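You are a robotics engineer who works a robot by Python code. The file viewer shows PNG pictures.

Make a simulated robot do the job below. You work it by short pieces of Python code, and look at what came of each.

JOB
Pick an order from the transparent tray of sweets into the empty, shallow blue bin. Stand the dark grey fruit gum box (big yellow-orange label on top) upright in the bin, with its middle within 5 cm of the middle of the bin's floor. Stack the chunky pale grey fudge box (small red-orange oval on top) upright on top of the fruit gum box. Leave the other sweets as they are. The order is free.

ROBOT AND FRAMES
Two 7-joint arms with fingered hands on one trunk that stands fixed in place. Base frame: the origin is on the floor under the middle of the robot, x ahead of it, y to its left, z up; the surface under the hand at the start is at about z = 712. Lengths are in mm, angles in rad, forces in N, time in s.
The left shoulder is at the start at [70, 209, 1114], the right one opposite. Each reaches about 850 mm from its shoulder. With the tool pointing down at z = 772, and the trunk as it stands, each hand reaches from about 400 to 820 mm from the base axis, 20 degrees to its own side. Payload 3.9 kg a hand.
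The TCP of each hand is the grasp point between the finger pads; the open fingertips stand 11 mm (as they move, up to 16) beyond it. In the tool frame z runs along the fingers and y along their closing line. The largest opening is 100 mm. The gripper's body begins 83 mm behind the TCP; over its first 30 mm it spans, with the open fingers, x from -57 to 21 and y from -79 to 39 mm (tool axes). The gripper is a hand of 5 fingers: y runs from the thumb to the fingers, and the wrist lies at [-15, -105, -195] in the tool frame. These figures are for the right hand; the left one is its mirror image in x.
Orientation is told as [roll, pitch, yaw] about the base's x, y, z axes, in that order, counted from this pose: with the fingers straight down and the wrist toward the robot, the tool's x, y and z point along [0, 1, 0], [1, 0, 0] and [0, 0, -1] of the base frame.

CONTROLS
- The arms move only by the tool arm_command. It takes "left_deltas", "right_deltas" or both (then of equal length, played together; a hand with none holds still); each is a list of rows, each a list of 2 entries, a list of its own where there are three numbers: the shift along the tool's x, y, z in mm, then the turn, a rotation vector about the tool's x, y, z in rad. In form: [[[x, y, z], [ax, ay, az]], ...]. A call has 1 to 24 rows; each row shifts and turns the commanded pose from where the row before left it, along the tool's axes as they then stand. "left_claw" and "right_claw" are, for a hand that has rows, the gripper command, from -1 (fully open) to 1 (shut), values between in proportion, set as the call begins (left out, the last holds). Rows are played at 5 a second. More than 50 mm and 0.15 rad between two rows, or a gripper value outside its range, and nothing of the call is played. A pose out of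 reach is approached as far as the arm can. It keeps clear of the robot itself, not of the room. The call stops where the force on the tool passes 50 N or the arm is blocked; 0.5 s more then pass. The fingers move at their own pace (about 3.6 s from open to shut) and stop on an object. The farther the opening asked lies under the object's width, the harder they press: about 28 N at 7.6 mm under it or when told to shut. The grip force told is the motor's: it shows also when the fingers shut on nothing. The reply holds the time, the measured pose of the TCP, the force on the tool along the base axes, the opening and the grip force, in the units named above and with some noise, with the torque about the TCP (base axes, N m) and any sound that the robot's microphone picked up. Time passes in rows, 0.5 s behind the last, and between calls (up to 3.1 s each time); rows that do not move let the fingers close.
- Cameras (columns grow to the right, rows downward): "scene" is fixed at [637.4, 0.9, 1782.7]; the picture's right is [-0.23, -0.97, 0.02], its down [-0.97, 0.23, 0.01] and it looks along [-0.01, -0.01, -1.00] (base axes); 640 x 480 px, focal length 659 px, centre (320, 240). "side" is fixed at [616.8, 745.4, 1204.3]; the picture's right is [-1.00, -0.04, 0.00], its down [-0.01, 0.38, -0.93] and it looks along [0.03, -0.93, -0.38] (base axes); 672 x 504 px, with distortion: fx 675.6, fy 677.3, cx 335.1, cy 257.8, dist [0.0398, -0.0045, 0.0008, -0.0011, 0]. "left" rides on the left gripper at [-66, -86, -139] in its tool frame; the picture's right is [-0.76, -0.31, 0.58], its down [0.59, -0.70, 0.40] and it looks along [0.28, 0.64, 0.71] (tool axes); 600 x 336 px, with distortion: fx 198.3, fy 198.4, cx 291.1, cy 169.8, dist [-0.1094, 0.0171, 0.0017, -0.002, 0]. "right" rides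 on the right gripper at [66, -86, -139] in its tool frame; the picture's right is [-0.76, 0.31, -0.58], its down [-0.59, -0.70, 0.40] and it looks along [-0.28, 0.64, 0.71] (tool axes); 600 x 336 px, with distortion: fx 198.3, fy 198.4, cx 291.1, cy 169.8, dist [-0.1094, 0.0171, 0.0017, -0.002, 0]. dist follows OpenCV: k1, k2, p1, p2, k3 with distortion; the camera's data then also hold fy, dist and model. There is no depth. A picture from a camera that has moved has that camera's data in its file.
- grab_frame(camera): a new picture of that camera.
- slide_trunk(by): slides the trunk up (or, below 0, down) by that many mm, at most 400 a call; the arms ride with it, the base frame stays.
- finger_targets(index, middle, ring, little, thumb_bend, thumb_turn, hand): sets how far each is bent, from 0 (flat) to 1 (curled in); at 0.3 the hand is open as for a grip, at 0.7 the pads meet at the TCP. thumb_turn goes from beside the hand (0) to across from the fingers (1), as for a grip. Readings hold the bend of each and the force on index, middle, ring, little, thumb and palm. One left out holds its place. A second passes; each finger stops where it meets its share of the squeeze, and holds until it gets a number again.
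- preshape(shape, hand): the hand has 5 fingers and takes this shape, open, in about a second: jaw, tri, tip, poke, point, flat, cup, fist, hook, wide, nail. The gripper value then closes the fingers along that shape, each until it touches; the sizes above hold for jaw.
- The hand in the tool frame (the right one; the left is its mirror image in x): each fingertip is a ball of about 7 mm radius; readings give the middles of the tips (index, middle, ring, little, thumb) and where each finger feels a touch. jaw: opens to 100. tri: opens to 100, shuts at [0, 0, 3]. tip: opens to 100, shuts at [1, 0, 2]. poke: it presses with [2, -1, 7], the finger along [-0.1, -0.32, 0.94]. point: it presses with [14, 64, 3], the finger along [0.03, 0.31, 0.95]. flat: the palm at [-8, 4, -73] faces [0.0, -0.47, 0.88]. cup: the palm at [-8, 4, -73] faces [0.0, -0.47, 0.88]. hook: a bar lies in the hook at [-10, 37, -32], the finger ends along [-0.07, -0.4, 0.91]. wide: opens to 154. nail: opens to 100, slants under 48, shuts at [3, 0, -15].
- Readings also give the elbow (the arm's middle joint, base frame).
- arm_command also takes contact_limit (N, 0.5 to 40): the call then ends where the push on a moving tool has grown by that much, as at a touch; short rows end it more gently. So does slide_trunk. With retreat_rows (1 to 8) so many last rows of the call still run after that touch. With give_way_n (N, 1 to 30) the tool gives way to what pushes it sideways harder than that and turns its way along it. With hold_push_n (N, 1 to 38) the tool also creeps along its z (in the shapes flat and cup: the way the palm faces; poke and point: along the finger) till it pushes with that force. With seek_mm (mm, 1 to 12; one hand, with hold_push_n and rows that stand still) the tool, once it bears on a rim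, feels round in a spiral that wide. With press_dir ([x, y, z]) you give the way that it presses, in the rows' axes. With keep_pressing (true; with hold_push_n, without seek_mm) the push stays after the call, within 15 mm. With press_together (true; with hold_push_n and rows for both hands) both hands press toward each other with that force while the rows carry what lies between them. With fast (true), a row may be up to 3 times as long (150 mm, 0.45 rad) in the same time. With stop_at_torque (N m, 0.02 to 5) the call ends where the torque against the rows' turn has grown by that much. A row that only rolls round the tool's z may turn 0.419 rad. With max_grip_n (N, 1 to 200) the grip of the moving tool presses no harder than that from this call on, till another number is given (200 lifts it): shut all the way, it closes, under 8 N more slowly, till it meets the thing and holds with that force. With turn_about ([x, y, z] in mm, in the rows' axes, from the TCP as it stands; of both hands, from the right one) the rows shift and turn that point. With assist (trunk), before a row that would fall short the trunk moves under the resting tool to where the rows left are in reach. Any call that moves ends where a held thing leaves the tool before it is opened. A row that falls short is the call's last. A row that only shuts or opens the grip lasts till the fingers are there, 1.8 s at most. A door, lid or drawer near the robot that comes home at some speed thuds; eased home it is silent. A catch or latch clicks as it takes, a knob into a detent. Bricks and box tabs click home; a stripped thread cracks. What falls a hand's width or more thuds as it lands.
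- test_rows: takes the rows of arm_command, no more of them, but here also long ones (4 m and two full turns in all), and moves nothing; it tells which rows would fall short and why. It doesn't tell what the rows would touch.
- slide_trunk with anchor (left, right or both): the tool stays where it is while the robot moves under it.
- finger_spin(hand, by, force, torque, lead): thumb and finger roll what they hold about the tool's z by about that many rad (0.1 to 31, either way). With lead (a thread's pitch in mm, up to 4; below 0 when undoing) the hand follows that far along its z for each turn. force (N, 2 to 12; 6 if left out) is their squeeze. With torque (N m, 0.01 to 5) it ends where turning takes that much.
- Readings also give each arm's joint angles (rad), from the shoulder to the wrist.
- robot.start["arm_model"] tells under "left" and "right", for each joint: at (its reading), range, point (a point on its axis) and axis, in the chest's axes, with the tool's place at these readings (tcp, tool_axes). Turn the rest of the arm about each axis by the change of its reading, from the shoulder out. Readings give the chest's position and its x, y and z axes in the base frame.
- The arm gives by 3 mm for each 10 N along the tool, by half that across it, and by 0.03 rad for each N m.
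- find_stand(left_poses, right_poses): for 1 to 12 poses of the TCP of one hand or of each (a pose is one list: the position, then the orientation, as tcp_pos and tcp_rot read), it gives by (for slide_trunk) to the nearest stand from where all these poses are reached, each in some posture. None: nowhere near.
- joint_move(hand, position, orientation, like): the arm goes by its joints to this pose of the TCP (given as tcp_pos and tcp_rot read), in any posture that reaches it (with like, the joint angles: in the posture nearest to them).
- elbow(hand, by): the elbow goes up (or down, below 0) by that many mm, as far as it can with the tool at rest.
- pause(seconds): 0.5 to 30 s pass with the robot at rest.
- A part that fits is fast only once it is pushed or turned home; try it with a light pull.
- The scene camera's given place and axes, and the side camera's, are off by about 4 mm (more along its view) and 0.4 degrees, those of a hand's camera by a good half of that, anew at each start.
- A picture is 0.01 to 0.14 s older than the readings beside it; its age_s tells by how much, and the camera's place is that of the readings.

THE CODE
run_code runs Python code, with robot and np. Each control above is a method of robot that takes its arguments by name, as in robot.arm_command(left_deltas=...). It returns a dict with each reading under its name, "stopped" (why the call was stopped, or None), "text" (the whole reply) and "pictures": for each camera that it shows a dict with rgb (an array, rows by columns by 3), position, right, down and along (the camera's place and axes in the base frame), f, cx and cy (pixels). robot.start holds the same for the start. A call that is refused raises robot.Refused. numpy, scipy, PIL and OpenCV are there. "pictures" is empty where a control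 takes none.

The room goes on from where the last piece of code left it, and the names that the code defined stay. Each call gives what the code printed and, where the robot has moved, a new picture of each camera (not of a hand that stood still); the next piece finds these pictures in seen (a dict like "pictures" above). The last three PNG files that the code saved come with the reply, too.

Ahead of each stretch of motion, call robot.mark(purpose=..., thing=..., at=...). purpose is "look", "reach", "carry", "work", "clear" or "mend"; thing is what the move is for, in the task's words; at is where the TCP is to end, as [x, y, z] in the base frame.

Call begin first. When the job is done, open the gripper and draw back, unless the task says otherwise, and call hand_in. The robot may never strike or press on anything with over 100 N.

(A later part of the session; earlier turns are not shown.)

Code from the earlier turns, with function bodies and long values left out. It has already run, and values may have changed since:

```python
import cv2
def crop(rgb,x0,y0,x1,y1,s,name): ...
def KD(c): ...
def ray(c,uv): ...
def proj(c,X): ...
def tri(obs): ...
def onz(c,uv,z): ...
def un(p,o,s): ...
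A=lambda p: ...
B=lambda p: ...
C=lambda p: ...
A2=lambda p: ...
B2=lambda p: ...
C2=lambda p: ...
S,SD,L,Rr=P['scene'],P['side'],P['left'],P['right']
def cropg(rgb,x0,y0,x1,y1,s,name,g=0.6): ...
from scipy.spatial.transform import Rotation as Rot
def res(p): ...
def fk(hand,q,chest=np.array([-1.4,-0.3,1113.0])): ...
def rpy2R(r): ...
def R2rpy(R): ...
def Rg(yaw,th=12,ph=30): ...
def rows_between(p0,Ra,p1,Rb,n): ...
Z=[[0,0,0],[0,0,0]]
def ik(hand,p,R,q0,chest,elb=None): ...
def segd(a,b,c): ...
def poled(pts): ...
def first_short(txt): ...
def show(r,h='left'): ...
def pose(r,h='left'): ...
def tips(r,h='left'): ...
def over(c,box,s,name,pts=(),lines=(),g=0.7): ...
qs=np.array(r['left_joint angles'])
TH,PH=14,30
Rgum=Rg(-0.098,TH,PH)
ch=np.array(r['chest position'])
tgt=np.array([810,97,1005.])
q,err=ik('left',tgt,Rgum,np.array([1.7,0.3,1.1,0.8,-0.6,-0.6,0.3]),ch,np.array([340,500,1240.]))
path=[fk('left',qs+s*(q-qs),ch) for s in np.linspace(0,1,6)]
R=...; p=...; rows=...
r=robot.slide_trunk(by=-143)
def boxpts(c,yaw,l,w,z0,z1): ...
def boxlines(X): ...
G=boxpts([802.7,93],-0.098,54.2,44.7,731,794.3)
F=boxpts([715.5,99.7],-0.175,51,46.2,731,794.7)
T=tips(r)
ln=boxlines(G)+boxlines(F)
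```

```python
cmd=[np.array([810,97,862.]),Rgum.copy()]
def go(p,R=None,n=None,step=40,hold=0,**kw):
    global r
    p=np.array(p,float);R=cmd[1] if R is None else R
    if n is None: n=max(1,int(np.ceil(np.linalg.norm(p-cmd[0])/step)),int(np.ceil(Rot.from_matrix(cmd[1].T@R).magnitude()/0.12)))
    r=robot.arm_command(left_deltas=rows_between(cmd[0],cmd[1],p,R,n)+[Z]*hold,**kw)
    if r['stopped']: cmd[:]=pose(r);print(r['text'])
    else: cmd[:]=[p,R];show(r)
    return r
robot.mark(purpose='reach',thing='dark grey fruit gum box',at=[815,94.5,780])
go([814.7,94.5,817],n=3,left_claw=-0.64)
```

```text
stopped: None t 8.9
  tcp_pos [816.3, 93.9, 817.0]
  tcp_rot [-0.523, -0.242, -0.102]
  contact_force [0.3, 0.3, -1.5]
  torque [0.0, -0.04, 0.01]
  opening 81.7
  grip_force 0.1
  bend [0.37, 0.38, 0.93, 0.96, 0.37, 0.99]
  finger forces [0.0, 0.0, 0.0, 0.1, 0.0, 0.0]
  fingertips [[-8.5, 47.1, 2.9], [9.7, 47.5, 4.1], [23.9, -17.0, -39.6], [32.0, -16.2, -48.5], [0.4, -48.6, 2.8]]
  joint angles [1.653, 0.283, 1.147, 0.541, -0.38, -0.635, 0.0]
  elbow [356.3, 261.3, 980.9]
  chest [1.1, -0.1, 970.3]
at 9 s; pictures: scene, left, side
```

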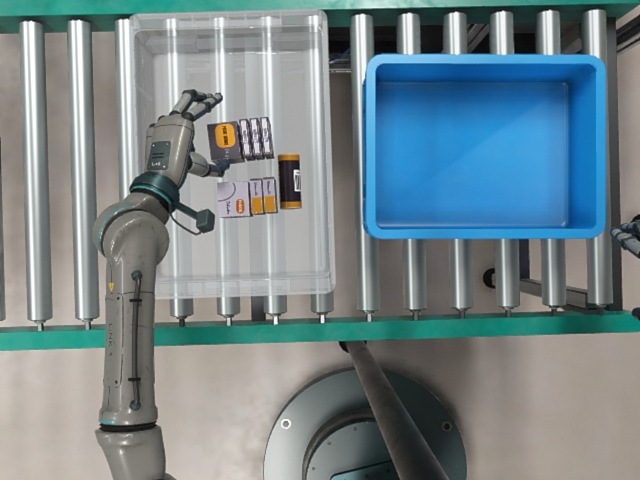

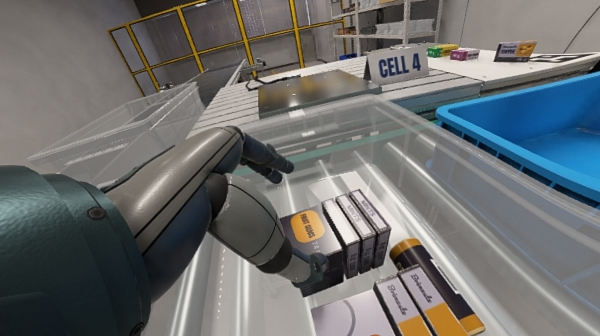

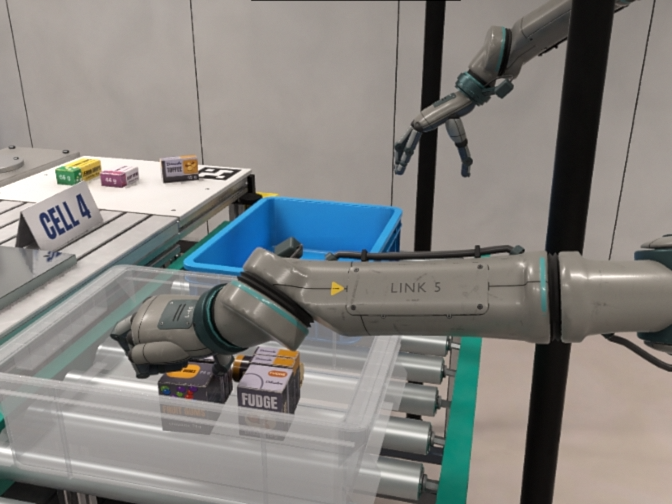

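```python
T=tips(r);print(T)
over(seen['side'],(110,310,320,450),5,'a.png',T,ln)
over(seen['scene'],(180,90,280,200),10,'b.png',T,ln)
over(seen['left'],(240,140,400,320),6,'c.png',T,ln)
```

```text
[[860.48  80.52 829.97]
 [864.83  95.32 820.23]
 [798.67 136.4  834.64]
 [799.74 147.81 838.39]
 [769.88  97.59 802.8 ]]
at 9 s; pictures: a.png, b.png, c.png
```

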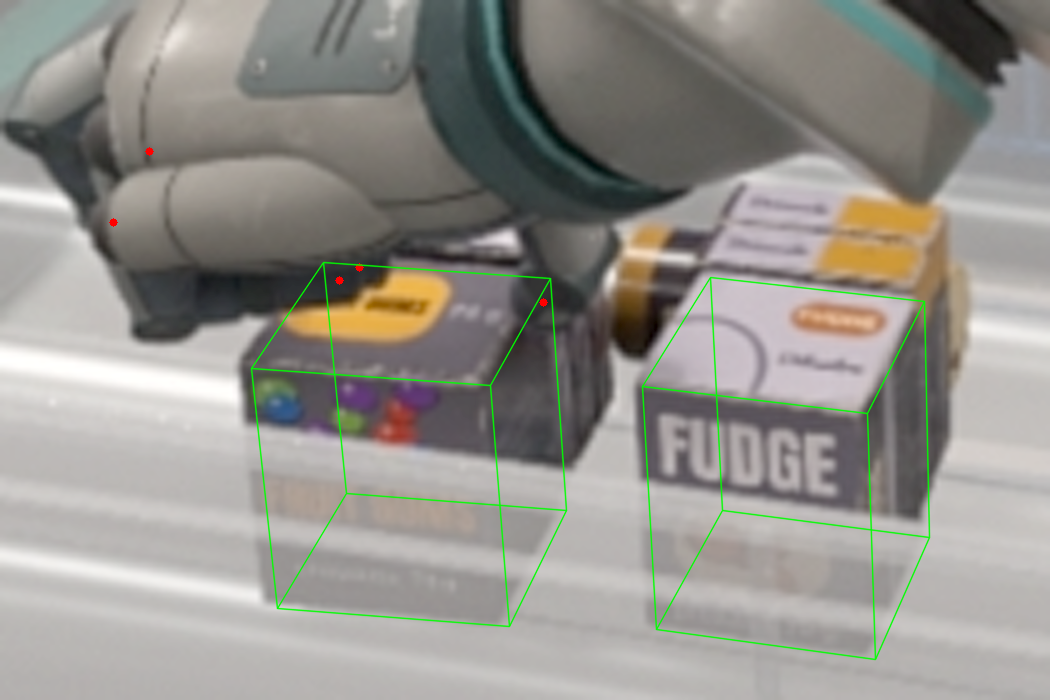

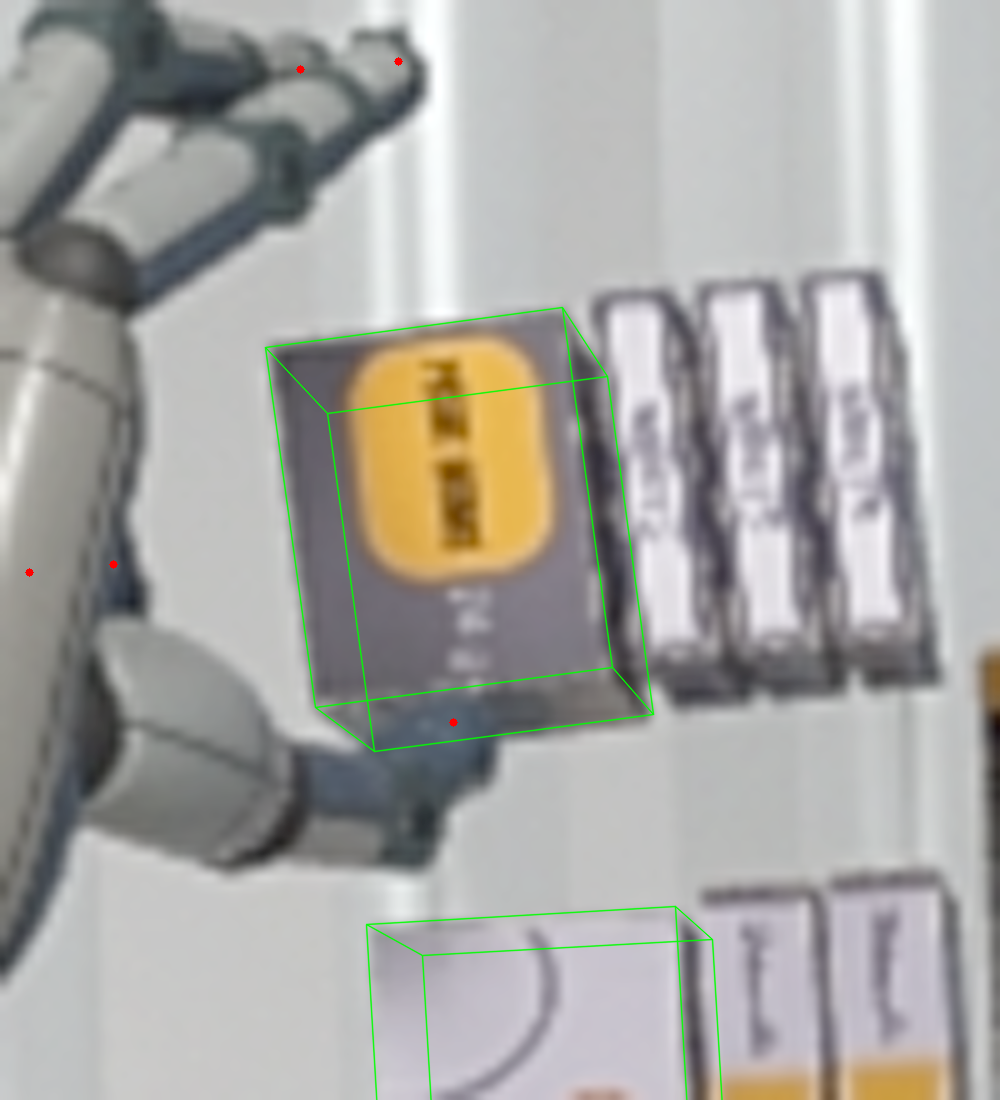

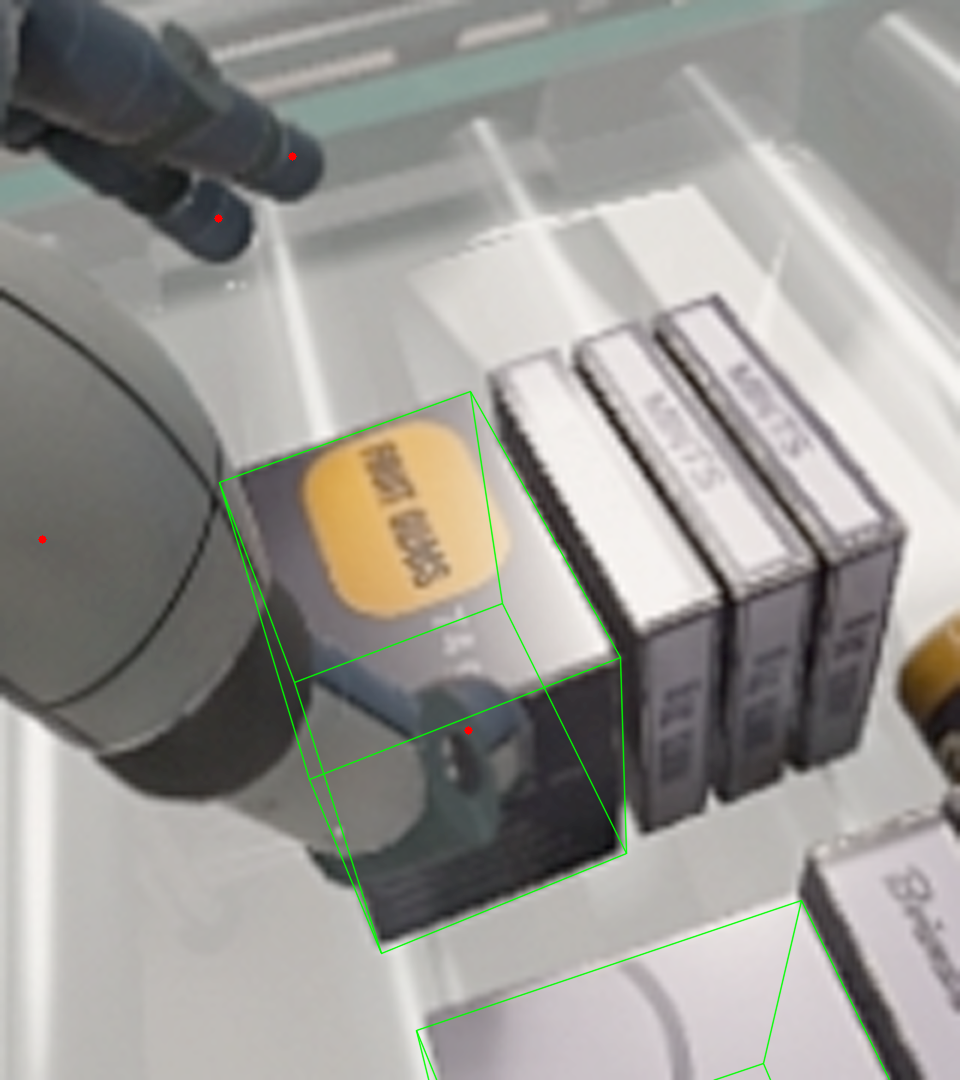

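```python
a=np.array([813.4,94.7,812.]);b=np.array([813.2,94.7,780.])
rows=rows_between(cmd[0],Rgum,a,Rgum,1)+rows_between(a,Rgum,b,Rgum,4)
r=robot.arm_command(left_deltas=rows,contact_limit=5);print(r['text'])
cmd[:]=[b,Rgum] if not r['stopped'] else pose(r)
```

```text
time: 10.8
left_tcp_pos: [814.1, 95.6, 780.2]
left_tcp_rot: [-0.523, -0.242, -0.102]
left_contact_force: [0.0, 0.2, 0.0]
left_torque: [-0.05, 0.0, -0.01]
left_opening: 81.7
left_grip_force: 0.1
left_shape: tri
left_bend: [0.37, 0.38, 0.93, 0.96, 0.37, 0.99]
left_finger forces: [0.1, 0.0, 0.0, 0.0, 0.0, 0.0]
left_fingertips: [[-8.5, 47.1, 2.9], [9.7, 47.5, 4.1], [23.9, -17.0, -39.6], [32.0, -16.2, -48.5], [0.4, -48.6, 2.8]]
left_joint angles: [1.588, 0.288, 1.166, 0.543, -0.37, -0.583, -0.079]
left_elbow: [355.2, 264.1, 962.6]
right_tcp_pos: [488.7, -408.9, 897.1]
right_tcp_rot: [-0.001, -0.002, -0.001]
right_contact_force: [-0.1, 0.0, 0.9]
right_torque: [0.04, 0.01, 0.03]
right_opening: 99.8
right_grip_force: 0.1
right_shape: jaw
right_bend: [0.3, 0.3, 0.3, 0.3, 0.3, 0.98]
right_finger forces: [0.1, 0.0, 0.0, 0.0, 0.0, 0.0]
right_fingertips: [[5.4, 54.8, 0.2], [-11.1, 57.3, 3.9], [-28.3, 58.2, -0.1], [-43.0, 53.1, -20.5], [0.2, -58.2, 3.1]]
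right_joint angles: [2.813, -0.122, -0.747, 1.958, -2.262, 0.876, 1.538]
right_elbow: [183.0, -193.5, 1239.5]
left joints allow a turn about the tool's z of: [0.175, -0.873]
trunk travel left (down, up): [-613.0, 227.0]
chest position: [1.1, -0.2, 970.3]
chest axes: [[1.0, 0.0, 0.0], [0.0, 1.0, 0.0], [0.0, 0.0, 1.0]]
at 11 s; pictures: scene, left, side
```

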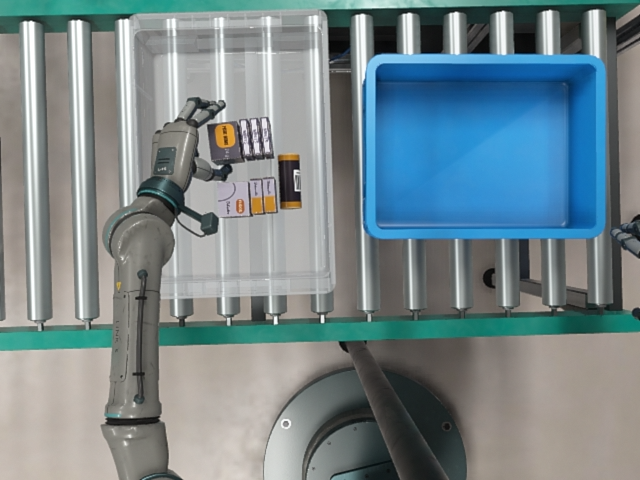

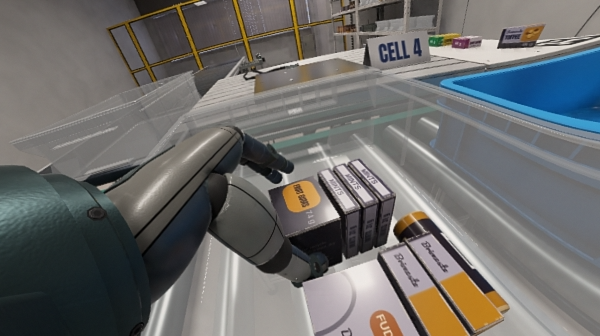

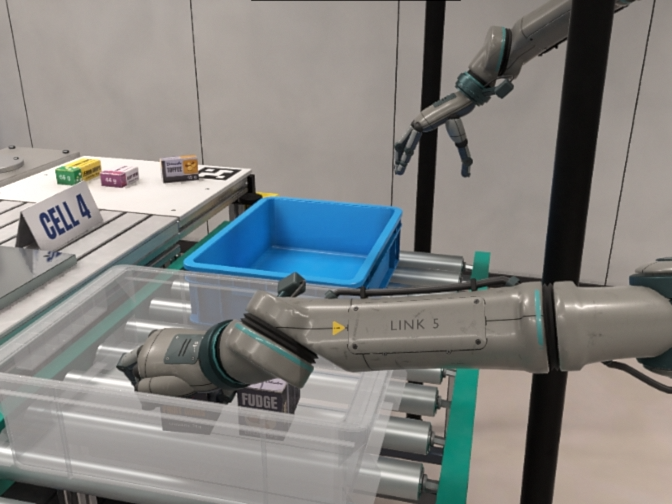

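```python
r=robot.arm_command(left_deltas=[Z],left_claw=1,max_grip_n=10);print(r['text'])
```

```text
time: 12.9
left_tcp_pos: [814.0, 95.7, 780.3]
left_tcp_rot: [-0.523, -0.24, -0.102]
left_contact_force: [-0.3, 1.2, 0.2]
left_mean force: [-0.12, 0.15, -0.11]
left_torque: [0.01, 0.02, -0.01]
left_opening: 54.0
left_grip_force: 10.0
left_shape: tri
left_bend: [0.47, 0.51, 0.97, 1.0, 0.48, 1.0]
left_finger forces: [2.7, 5.6, 0.0, 0.0, 8.6, 0.0]
left_fingertips: [[-8.8, 34.9, 3.8], [9.0, 31.2, 4.2], [23.2, -18.8, -46.9], [32.3, -17.2, -55.9], [-0.8, -34.7, 3.0]]
left_touch: [[-8.9, 30.4, -4.8], [8.3, 27.6, 2.8], -, -, [0.8, -29.5, 3.9]]
left_joint angles: [1.588, 0.286, 1.166, 0.541, -0.368, -0.585, -0.079]
left_elbow: [355.2, 264.1, 962.6]
right_tcp_pos: [488.7, -408.9, 897.1]
right_tcp_rot: [-0.001, -0.002, -0.001]
right_contact_force: [-0.3, 0.5, 0.4]
right_mean force: [0.04, -0.09, -0.07]
right_torque: [-0.01, -0.01, -0.02]
right_opening: 99.8
right_grip_force: 0.1
right_shape: jaw
right_bend: [0.3, 0.3, 0.3, 0.3, 0.3, 0.98]
right_finger forces: [0.1, 0.1, 0.0, 0.0, 0.0, 0.1]
right_fingertips: [[5.4, 54.8, 0.2], [-11.1, 57.3, 3.9], [-28.3, 58.2, -0.1], [-43.0, 53.1, -20.5], [0.2, -58.2, 3.1]]
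right_joint angles: [2.813, -0.122, -0.747, 1.958, -2.262, 0.876, 1.538]
right_elbow: [183.0, -193.5, 1239.5]
left joints allow a turn about the tool's z of: [0.175, -0.873]
trunk travel left (down, up): [-613.0, 227.0]
chest position: [1.1, -0.2, 970.3]
chest axes: [[1.0, 0.0, 0.0], [0.0, 1.0, 0.0], [0.0, 0.0, 1.0]]
at 13 s; pictures: scene, left, side
```

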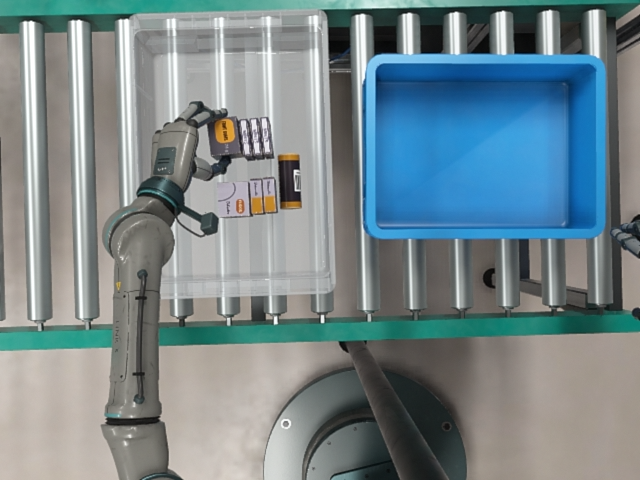

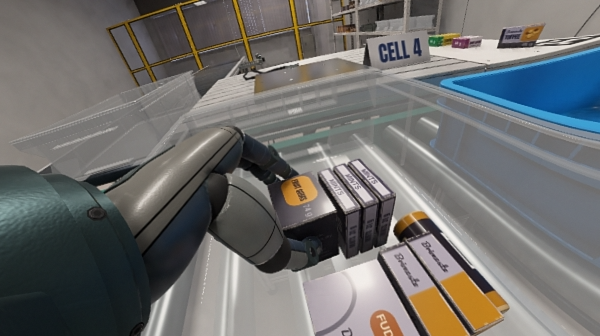

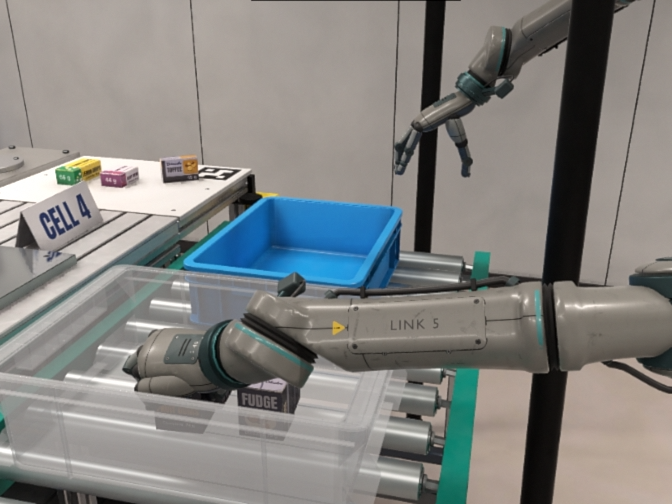

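```python
T=tips(r);print(T)
over(seen['side'],(110,310,320,450),5,'a.png',T,ln)
over(seen['scene'],(180,90,280,200),10,'b.png',T,ln)
over(seen['left'],(240,140,400,320),6,'c.png',T,ln)
```

```text
[[846.49  82.8  789.67]
 [846.65  98.09 779.82]
 [793.4  141.56 804.04]
 [795.44 153.8  807.58]
 [780.77  96.9  769.92]]
at 13 s; pictures: a.png, b.png, c.png
```

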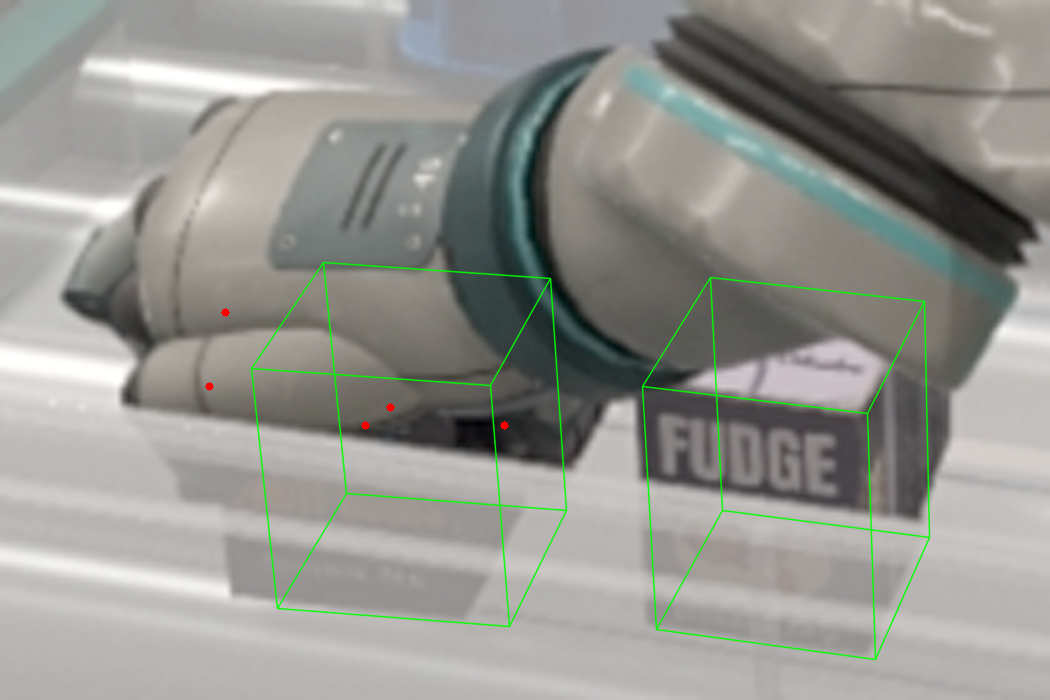

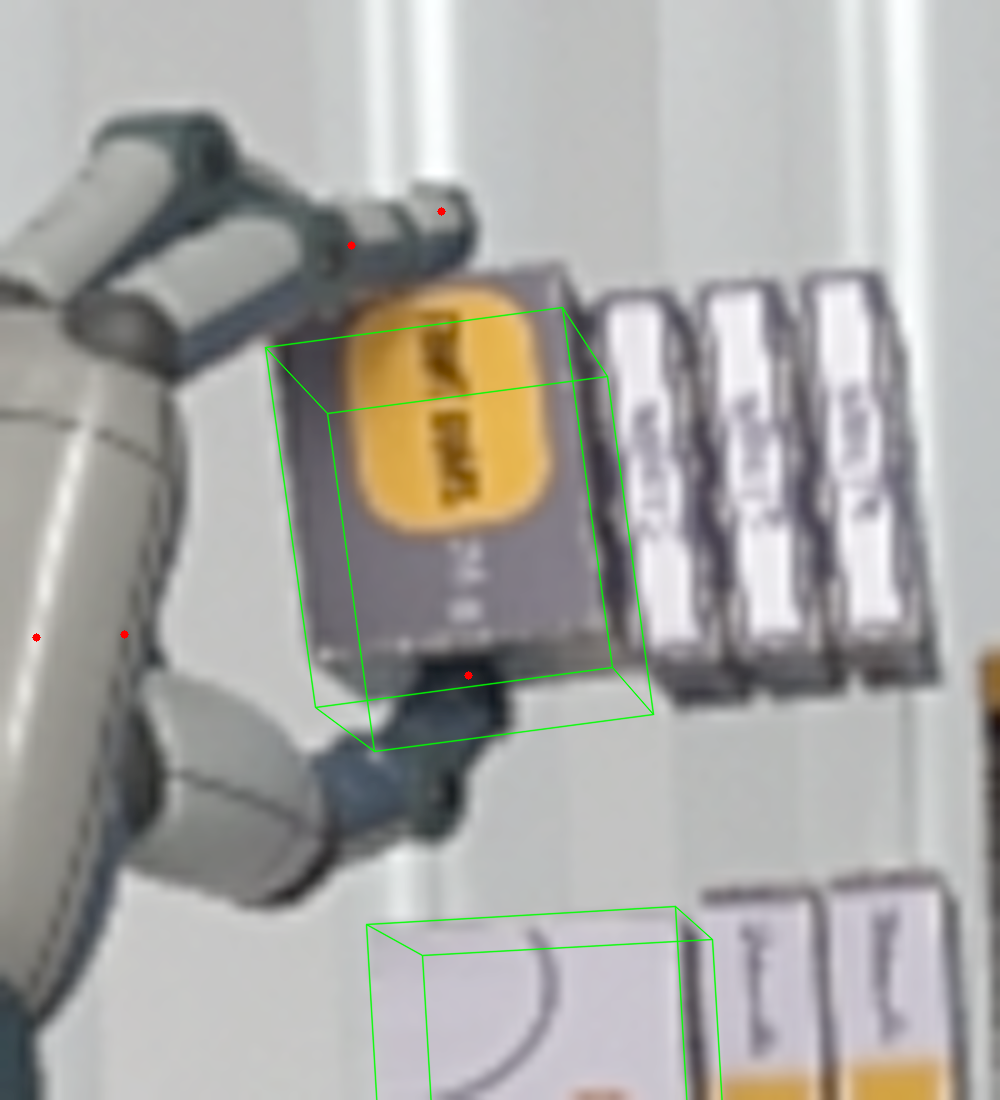

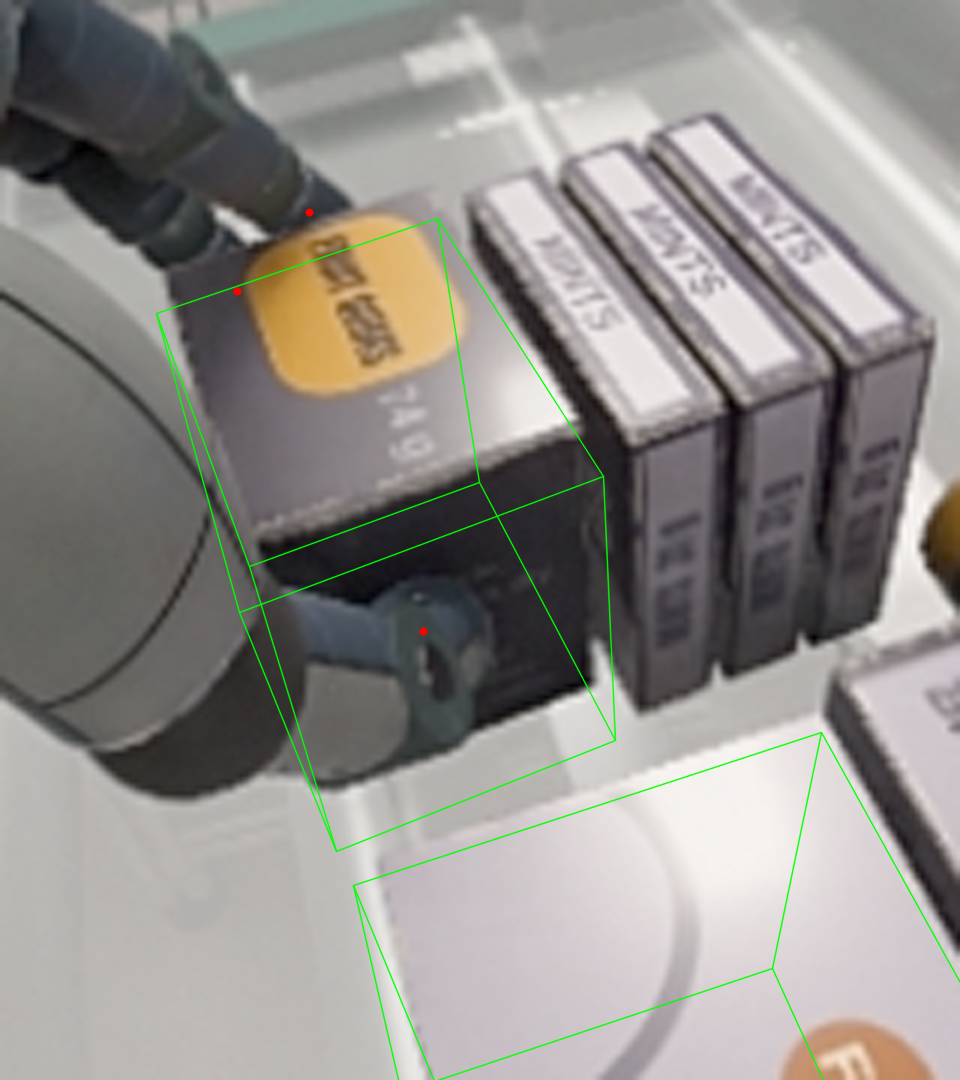

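```python
Pg=dict(seen);rg=r
def path_rows(wps):
    rows=[];p,R=cmd
    for pp,RR,n in wps:
        pp=np.array(pp,float);rows+=rows_between(p,R,pp,RR,n);p,R=pp,RR
    return rows,[p,R]
def run_path(wps,hold=0,**kw):
    global r
    rows,end=path_rows(wps)
    t=robot.test_rows(left_deltas=rows)['text'].split('\n')[0]
    if 'every row is in reach' not in t:
        print('NOT RUN:',t);return
    r=robot.arm_command(left_deltas=rows+[Z]*hold,**kw)
    cmd[:]=end if not r['stopped'] else pose(r)
    print('\n'.join(l for l in r['text'].split('\n') if not l.startswith('right')))
robot.mark(purpose='carry',thing='dark grey fruit gum box',at=[694,-262,784])
run_path([([813.4,96.2,786],Rgum,1),([813.6,98.5,800],Rgum,1),([812,100,850],Rgum,2),([800,96,895],Rgum,2),([790,80,917],Rgum,1)])
```

```text
time: 14.8
left_tcp_pos: [788.3, 81.7, 915.9]
left_tcp_rot: [-0.522, -0.243, -0.101]
left_contact_force: [-0.3, -0.4, -0.5]
left_torque: [0.02, 0.01, -0.03]
left_opening: 53.8
left_grip_force: 10.4
left_shape: tri
left_bend: [0.47, 0.51, 1.0, 1.0, 0.49, 1.0]
left_finger forces: [2.6, 6.3, 0.0, 0.1, 9.0, 0.0]
left_fingertips: [[-8.8, 34.9, 3.8], [9.0, 31.2, 4.2], [23.0, -19.8, -54.8], [32.2, -16.8, -62.7], [-0.1, -34.7, 2.8]]
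left_touch: [[-9.2, 29.5, -4.3], [8.0, 27.4, 3.3], -, -, [0.4, -29.6, 3.9]]
left_joint angles: [1.929, 0.389, 1.025, 0.845, -0.49, -0.63, 0.286]
left_elbow: [332.3, 296.0, 1056.3]
left joints allow a turn about the tool's z of: [0.524, -1.047]
trunk travel left (down, up): [-613.0, 227.0]
chest position: [1.1, -0.3, 970.5]
chest axes: [[1.0, 0.0, 0.0], [0.0, 1.0, 0.0002], [0.0, -0.0002, 1.0]]
at 15 s; pictures: scene, left, side
```

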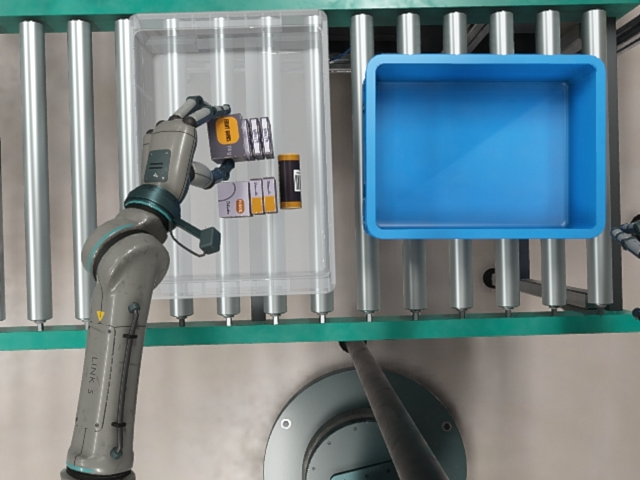

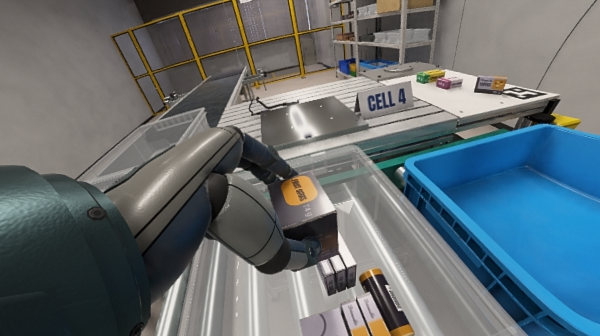

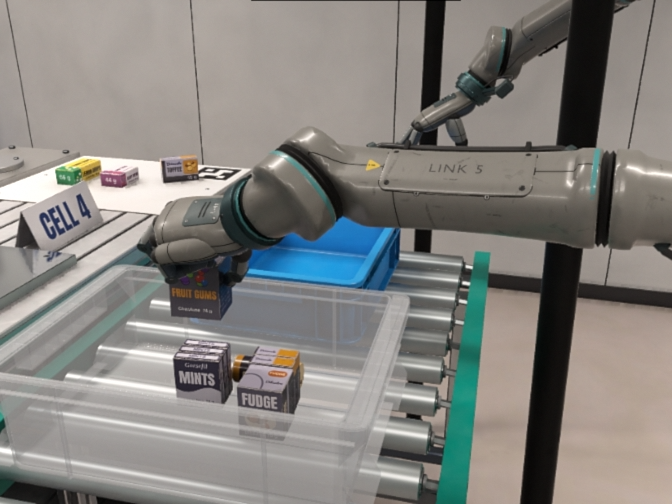

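```python
pg,Rgm=pose(rg)
Gt=(boxpts([811.5,91.8],-0.098,54.2,44.7,731,794.3)-pg)@Rgm
p,R=pose(r);Gn=p+Gt@R.T
over(seen['side'],(130,230,280,340),7,'a.png',tips(r),boxlines(Gn))
over(seen['left'],(240,140,400,320),6,'c.png',tips(r),boxlines(Gn))
sc=seen['scene'];hsv=cv2.cvtColor(sc['rgb'],cv2.COLOR_RGB2HSV)
m=((hsv[...,0]>95)&(hsv[...,0]<115)&(hsv[...,1]>90)).astype(np.uint8)
cn=max(cv2.findContours(m,cv2.RETR_EXTERNAL,cv2.CHAIN_APPROX_NONE)[0],key=cv2.contourArea)[:,0]
W=np.array([onz(sc,u+0.5,829)[:2] for u in cn[::2]],np.float32);rect=cv2.minAreaRect(W);print(rect)
BC=np.array(rect[0])
ch=np.array(r['chest position']);qn=np.array(r['left_joint angles'])
for tg in ([697,-262],[700,-266]):
  for z in (917,850,783):
    q,err=ik('left',np.array(tg+[z],float),Rg(-0.22,TH,PH),qn,ch);t,_,pts=fk('left',q,ch)
    c=np.array(tg+[z])+Rg(-0.22,TH,PH)@Gt.mean(0)
    print(tg,z,q,round(err,1),pts[3].round(),round(np.linalg.norm(pts[5]-pts[1])),round(poled(pts)),'box off',np.linalg.norm(c[:2]-BC).round())
```

```text
((703.1130981445312, -276.4173583984375), (355.89263916015625, 274.59759521484375), 76.63311767578125)
[697, -262] 917 [ 1.97 -0.35  0.83  0.59 -0.55 -0.53  0.8 ] 0.0 [ 321.   90. 1056.] 615 100 box off 14.0
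[697, -262] 850 [ 1.91 -0.36  0.71  0.66 -0.55 -0.36  0.79] 0.0 [ 326.   89. 1038.] 610 100 box off 14.0
[697, -262] 783 [ 1.79 -0.4   0.61  0.63 -0.54 -0.24  0.73] 0.0 [ 329.   81. 1003.] 613 96 box off 14.0
[700, -266] 917 [ 1.93 -0.37  0.86  0.51 -0.56 -0.58  0.79] 0.0 [ 321.   82. 1044.] 620 96 box off 9.0
[700, -266] 850 [ 1.87 -0.38  0.74  0.59 -0.57 -0.4   0.78] 0.0 [ 326.   84. 1027.] 615 98 box off 9.0
[700, -266] 783 [ 1.74 -0.4   0.68  0.55 -0.64 -0.3   0.76] 0.0 [329.  79. 990.] 618 96 box off 9.0
at 15 s; pictures: a.png, c.png
```

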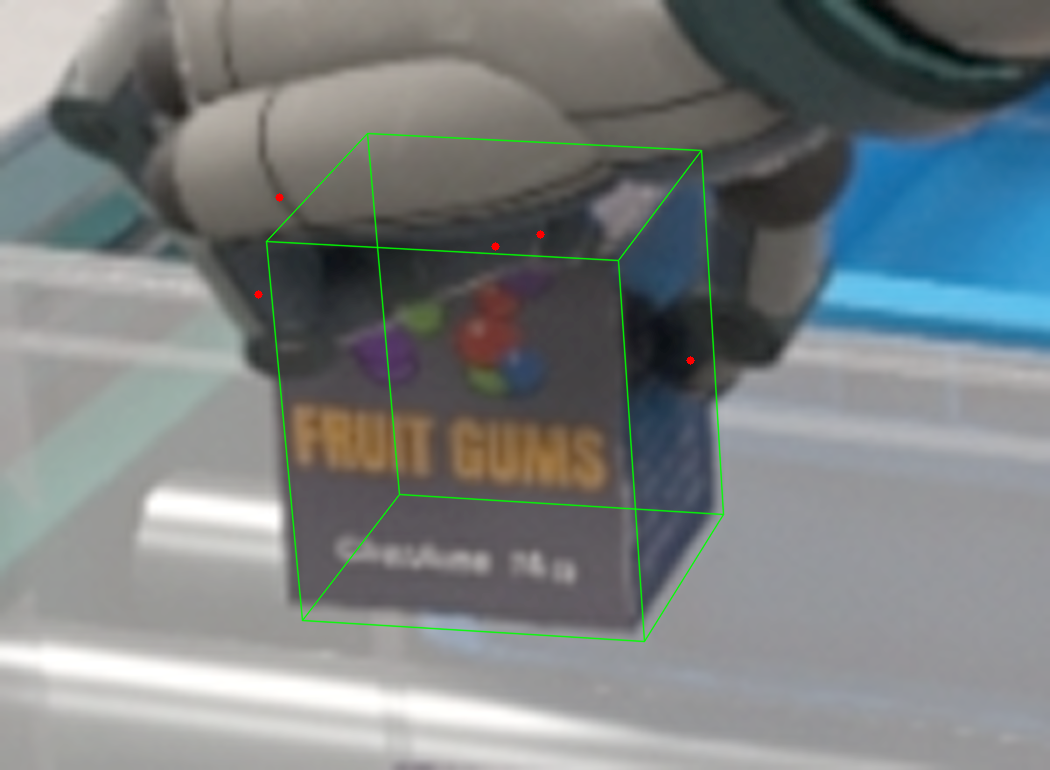

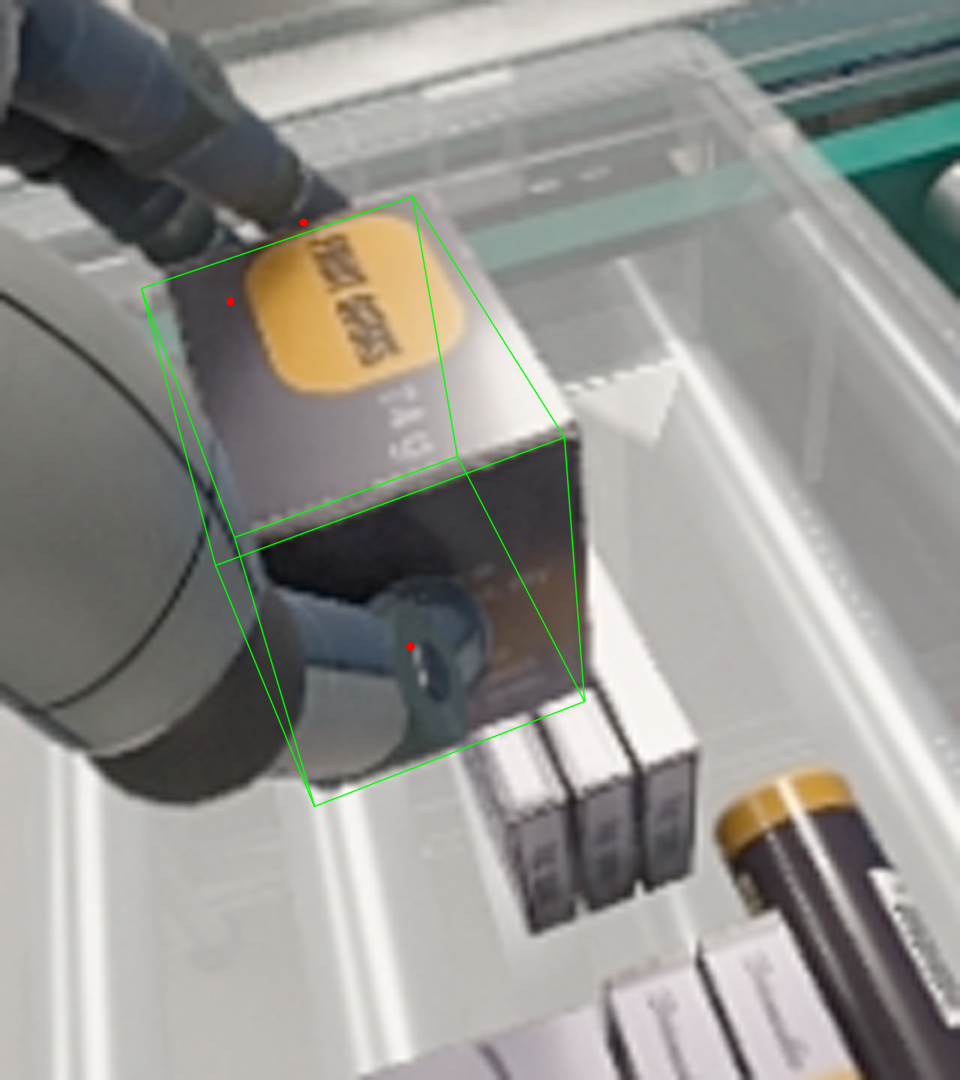

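```python
Rbin=Rg(-0.22,TH,PH)
robot.mark(purpose='carry',thing='dark grey fruit gum box',at=[698,-256,783])
run_path([([728,-150,917],Rg(-0.2,TH,PH),6),([712,-215,903],Rbin,2),([701,-248,865],Rbin,2),([698,-256,835],Rbin,1),([698,-256,803],Rbin,2)])
t,_,pts=fk('left',r['left_joint angles'],np.array(r['chest position']));print(poled(pts))
```

```text
time: 17.9
left_tcp_pos: [696.9, -255.8, 803.2]
left_tcp_rot: [-0.524, -0.242, -0.221]
left_contact_force: [-0.3, 0.1, -0.1]
left_torque: [0.02, -0.01, 0.01]
left_opening: 53.8
left_grip_force: 10.2
left_shape: tri
left_bend: [0.47, 0.51, 1.0, 1.0, 0.49, 1.0]
left_finger forces: [2.8, 6.3, 0.0, 0.0, 9.0, 0.0]
left_fingertips: [[-8.8, 34.9, 3.8], [9.0, 31.2, 4.2], [23.0, -19.8, -54.8], [32.2, -16.8, -62.7], [-0.1, -34.7, 2.8]]
left_touch: [[-9.5, 30.1, -3.6], [7.8, 26.9, 3.4], -, -, [0.2, -30.0, 4.1]]
left_joint angles: [1.85, -0.374, 0.623, 0.677, -0.508, -0.26, 0.719]
left_elbow: [325.8, 86.6, 1021.9]
left joints allow a turn about the tool's z of: [0.175, 0.0]
trunk travel left (down, up): [-613.0, 227.0]
chest position: [1.3, -0.2, 970.5]
chest axes: [[1.0, 0.0, -0.0003], [0.0, 1.0, 0.0], [0.0003, 0.0, 1.0]]
101.845846267203
at 18 s; pictures: scene, left, side
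```

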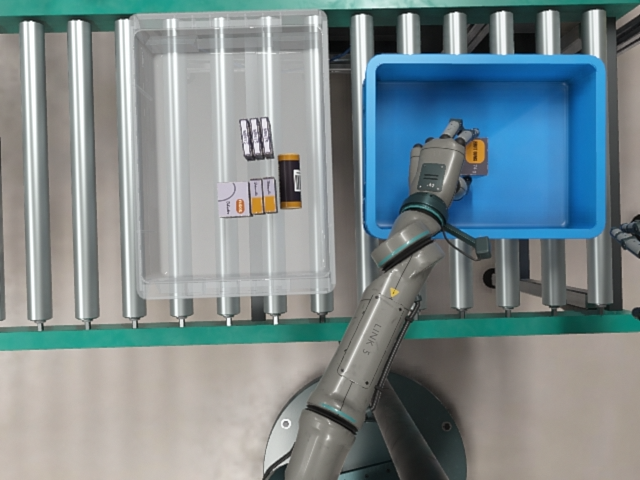

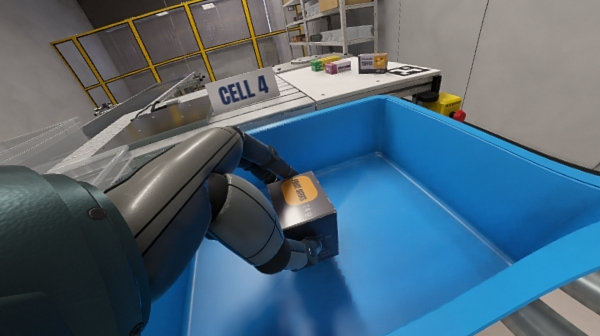

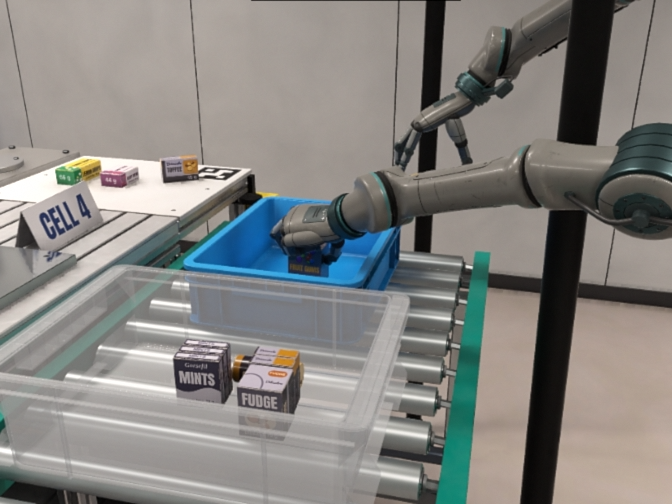

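```python
run_path([([698,-256,790],Rbin,3),([698,-256,772],Rbin,12)],contact_limit=2.5)
```

```text
time: 21.0
left_tcp_pos: [699.6, -256.0, 778.7]
left_tcp_rot: [-0.524, -0.241, -0.219]
left_contact_force: [-0.4, 0.2, 1.0]
left_torque: [0.03, 0.02, 0.05]
left_opening: 53.3
left_grip_force: 10.0
left_shape: tri
left_bend: [0.47, 0.5, 1.0, 1.0, 0.49, 1.0]
left_finger forces: [2.7, 6.4, 0.0, 0.0, 9.5, 0.1]
left_fingertips: [[-8.4, 36.2, 3.7], [9.3, 31.4, 4.4], [22.6, -19.3, -55.9], [32.2, -16.8, -62.7], [-1.0, -33.9, 2.6]]
left_touch: [[-8.2, 31.1, -4.2], [9.0, 26.6, 3.3], -, -, [1.0, -28.8, 3.7]]
left_joint angles: [1.784, -0.387, 0.606, 0.632, -0.515, -0.239, 0.696]
left_elbow: [328.2, 84.5, 1001.7]
left joints allow a turn about the tool's z of: [0.175, 0.0]
trunk travel left (down, up): [-613.0, 227.0]
chest position: [0.9, -0.2, 970.5]
chest axes: [[1.0, 0.0, 0.0002], [0.0, 1.0, 0.0], [-0.0002, 0.0, 1.0]]
stopped in row 13 (left hand): the force on the tool changed by as much as was asked; the commanded pose now lies on the row's line, as far along as the tool got
at 21 s; pictures: scene, left, side
```

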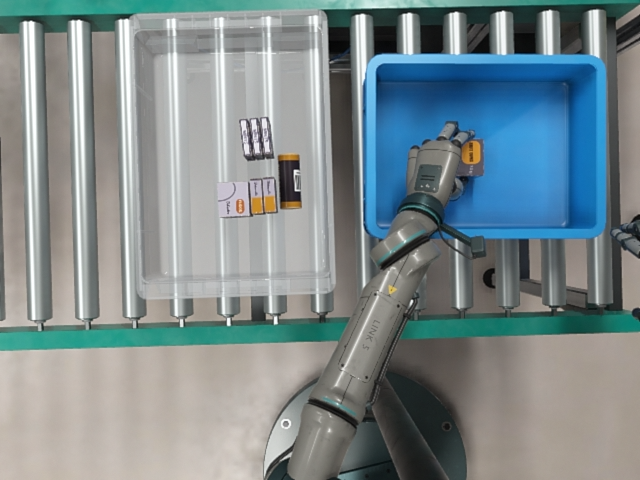

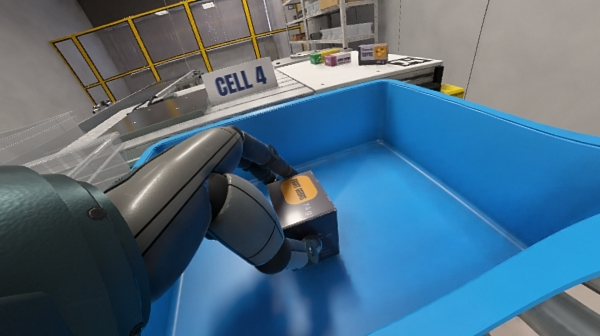

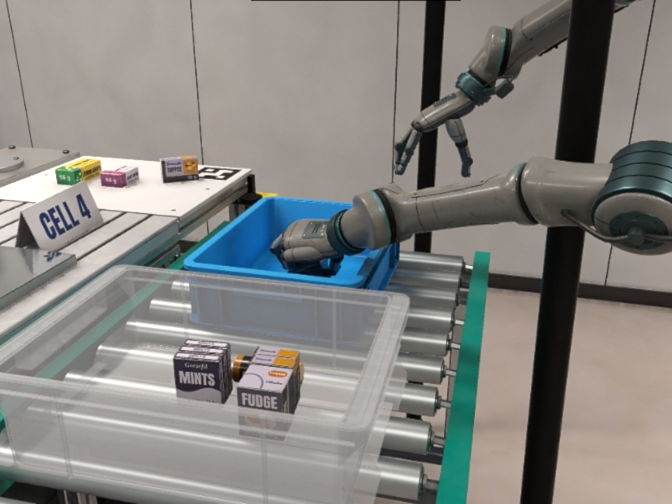

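```python
rplace=r
cmd[:]=[np.array([698,-256,778.7]),Rbin]
robot.mark(purpose='clear',thing='dark grey fruit gum box',at=[698,-254,835])
r=robot.arm_command(left_deltas=[Z],left_claw=-0.64);show(r)
assert r['left_opening']>75 and max(r['left_finger forces'])<0.6
Rfud=Rg(-0.175,TH,PH)
robot.mark(purpose='reach',thing='pale grey fudge box',at=[718,102,777])
run_path([([698,-255,830],Rbin,2),([700,-235,868],Rbin,1),([704,-195,893],Rbin,1),([716,62,893],Rfud,6),([718,94,878],Rfud,1),([718,102,855],Rfud,1),([718,102,825],Rfud,2)])
```

```text
stopped: None t 22.4
  tcp_pos [699.7, -256.1, 778.5]
  tcp_rot [-0.524, -0.242, -0.221]
  contact_force [-0.2, 0.0, 0.8]
  torque [-0.05, -0.03, -0.03]
  opening 82.4
  grip_force 0.1
  bend [0.37, 0.37, 0.94, 0.96, 0.37, 0.98]
  finger forces [0.0, 0.1, 0.0, 0.0, 0.0, 0.0]
  fingertips [[-8.8, 48.3, 2.6], [7.9, 48.3, 4.7], [23.9, -16.8, -40.5], [32.3, -15.7, -50.2], [-0.2, -49.0, 3.1]]
  joint angles [1.784, -0.387, 0.606, 0.632, -0.517, -0.237, 0.695]
  elbow [328.2, 84.5, 1001.7]
  chest [1.1, -0.2, 970.5]
time: 25.7
left_tcp_pos: [716.7, 100.9, 825.7]
left_tcp_rot: [-0.524, -0.246, -0.176]
left_contact_force: [0.0, 0.1, 0.2]
left_torque: [0.02, 0.02, -0.01]
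left_opening: 82.4
left_grip_force: 0.1
left_shape: tri
left_bend: [0.37, 0.37, 0.94, 0.96, 0.37, 0.98]
left_finger forces: [0.0, 0.0, 0.0, 0.0, 0.0, 0.1]
left_fingertips: [[-8.8, 48.3, 2.6], [7.9, 48.3, 4.7], [23.9, -16.8, -40.5], [32.6, -15.6, -49.1], [-0.2, -49.0, 3.1]]
left_joint angles: [1.963, 0.661, 0.906, 1.33, -0.555, -0.335, 0.106]
left_elbow: [301.7, 366.6, 1048.7]
left joints allow a turn about the tool's z of: [1.047, -1.745]
trunk travel left (down, up): [-613.0, 227.0]
chest position: [1.0, -0.2, 970.3]
chest axes: [[1.0, 0.0, 0.0001], [0.0, 1.0, 0.0], [-0.0001, 0.0, 1.0]]
at 26 s; pictures: scene, left, side
```

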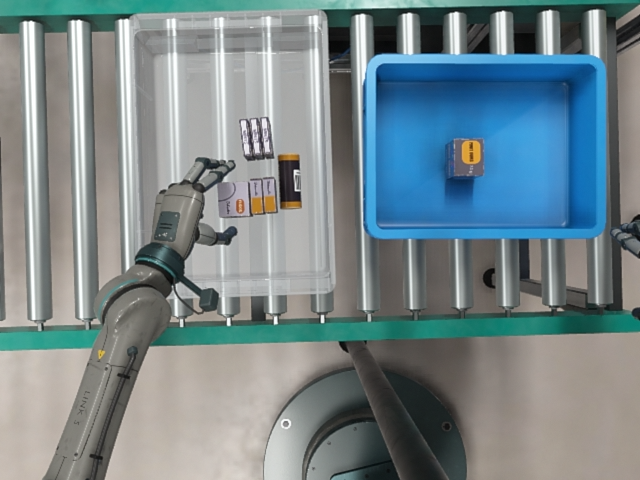

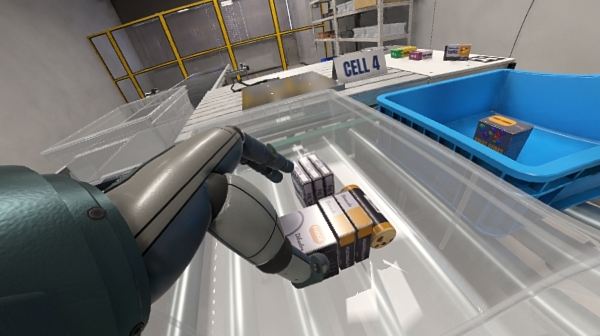

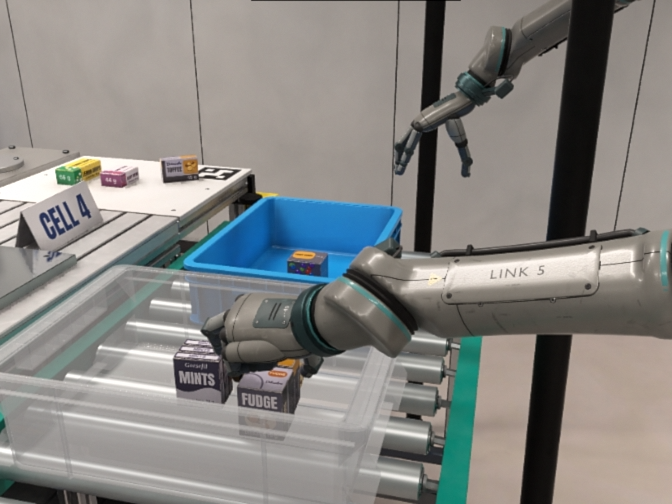

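```python
P5=dict(seen)
T=tips(r);print(T)
rim=np.array([onz(S,uv,845) for uv in [(128,13),(328,9),(336,294),(136,300)]])
rl=[(rim[i]+(rim[(i+1)%4]-rim[i])*k/12,rim[i]+(rim[(i+1)%4]-rim[i])*(k+1)/12) for i in range(4) for k in range(12)]
over(seen['side'],(140,220,460,480),3.5,'a.png',T,boxlines(F)+rl)
over(seen['scene'],(190,130,290,240),10,'b.png',T,boxlines(F))
over(seen['left'],(220,70,600,336),3,'c.png',T,boxlines(F)+rl[:21])
```

```text
[[760.74  84.01 839.55]
 [765.53  96.77 829.68]
 [702.29 145.06 844.02]
 [704.77 156.64 847.31]
 [670.23 107.41 811.26]]
at 26 s; pictures: a.png, b.png, c.png
```

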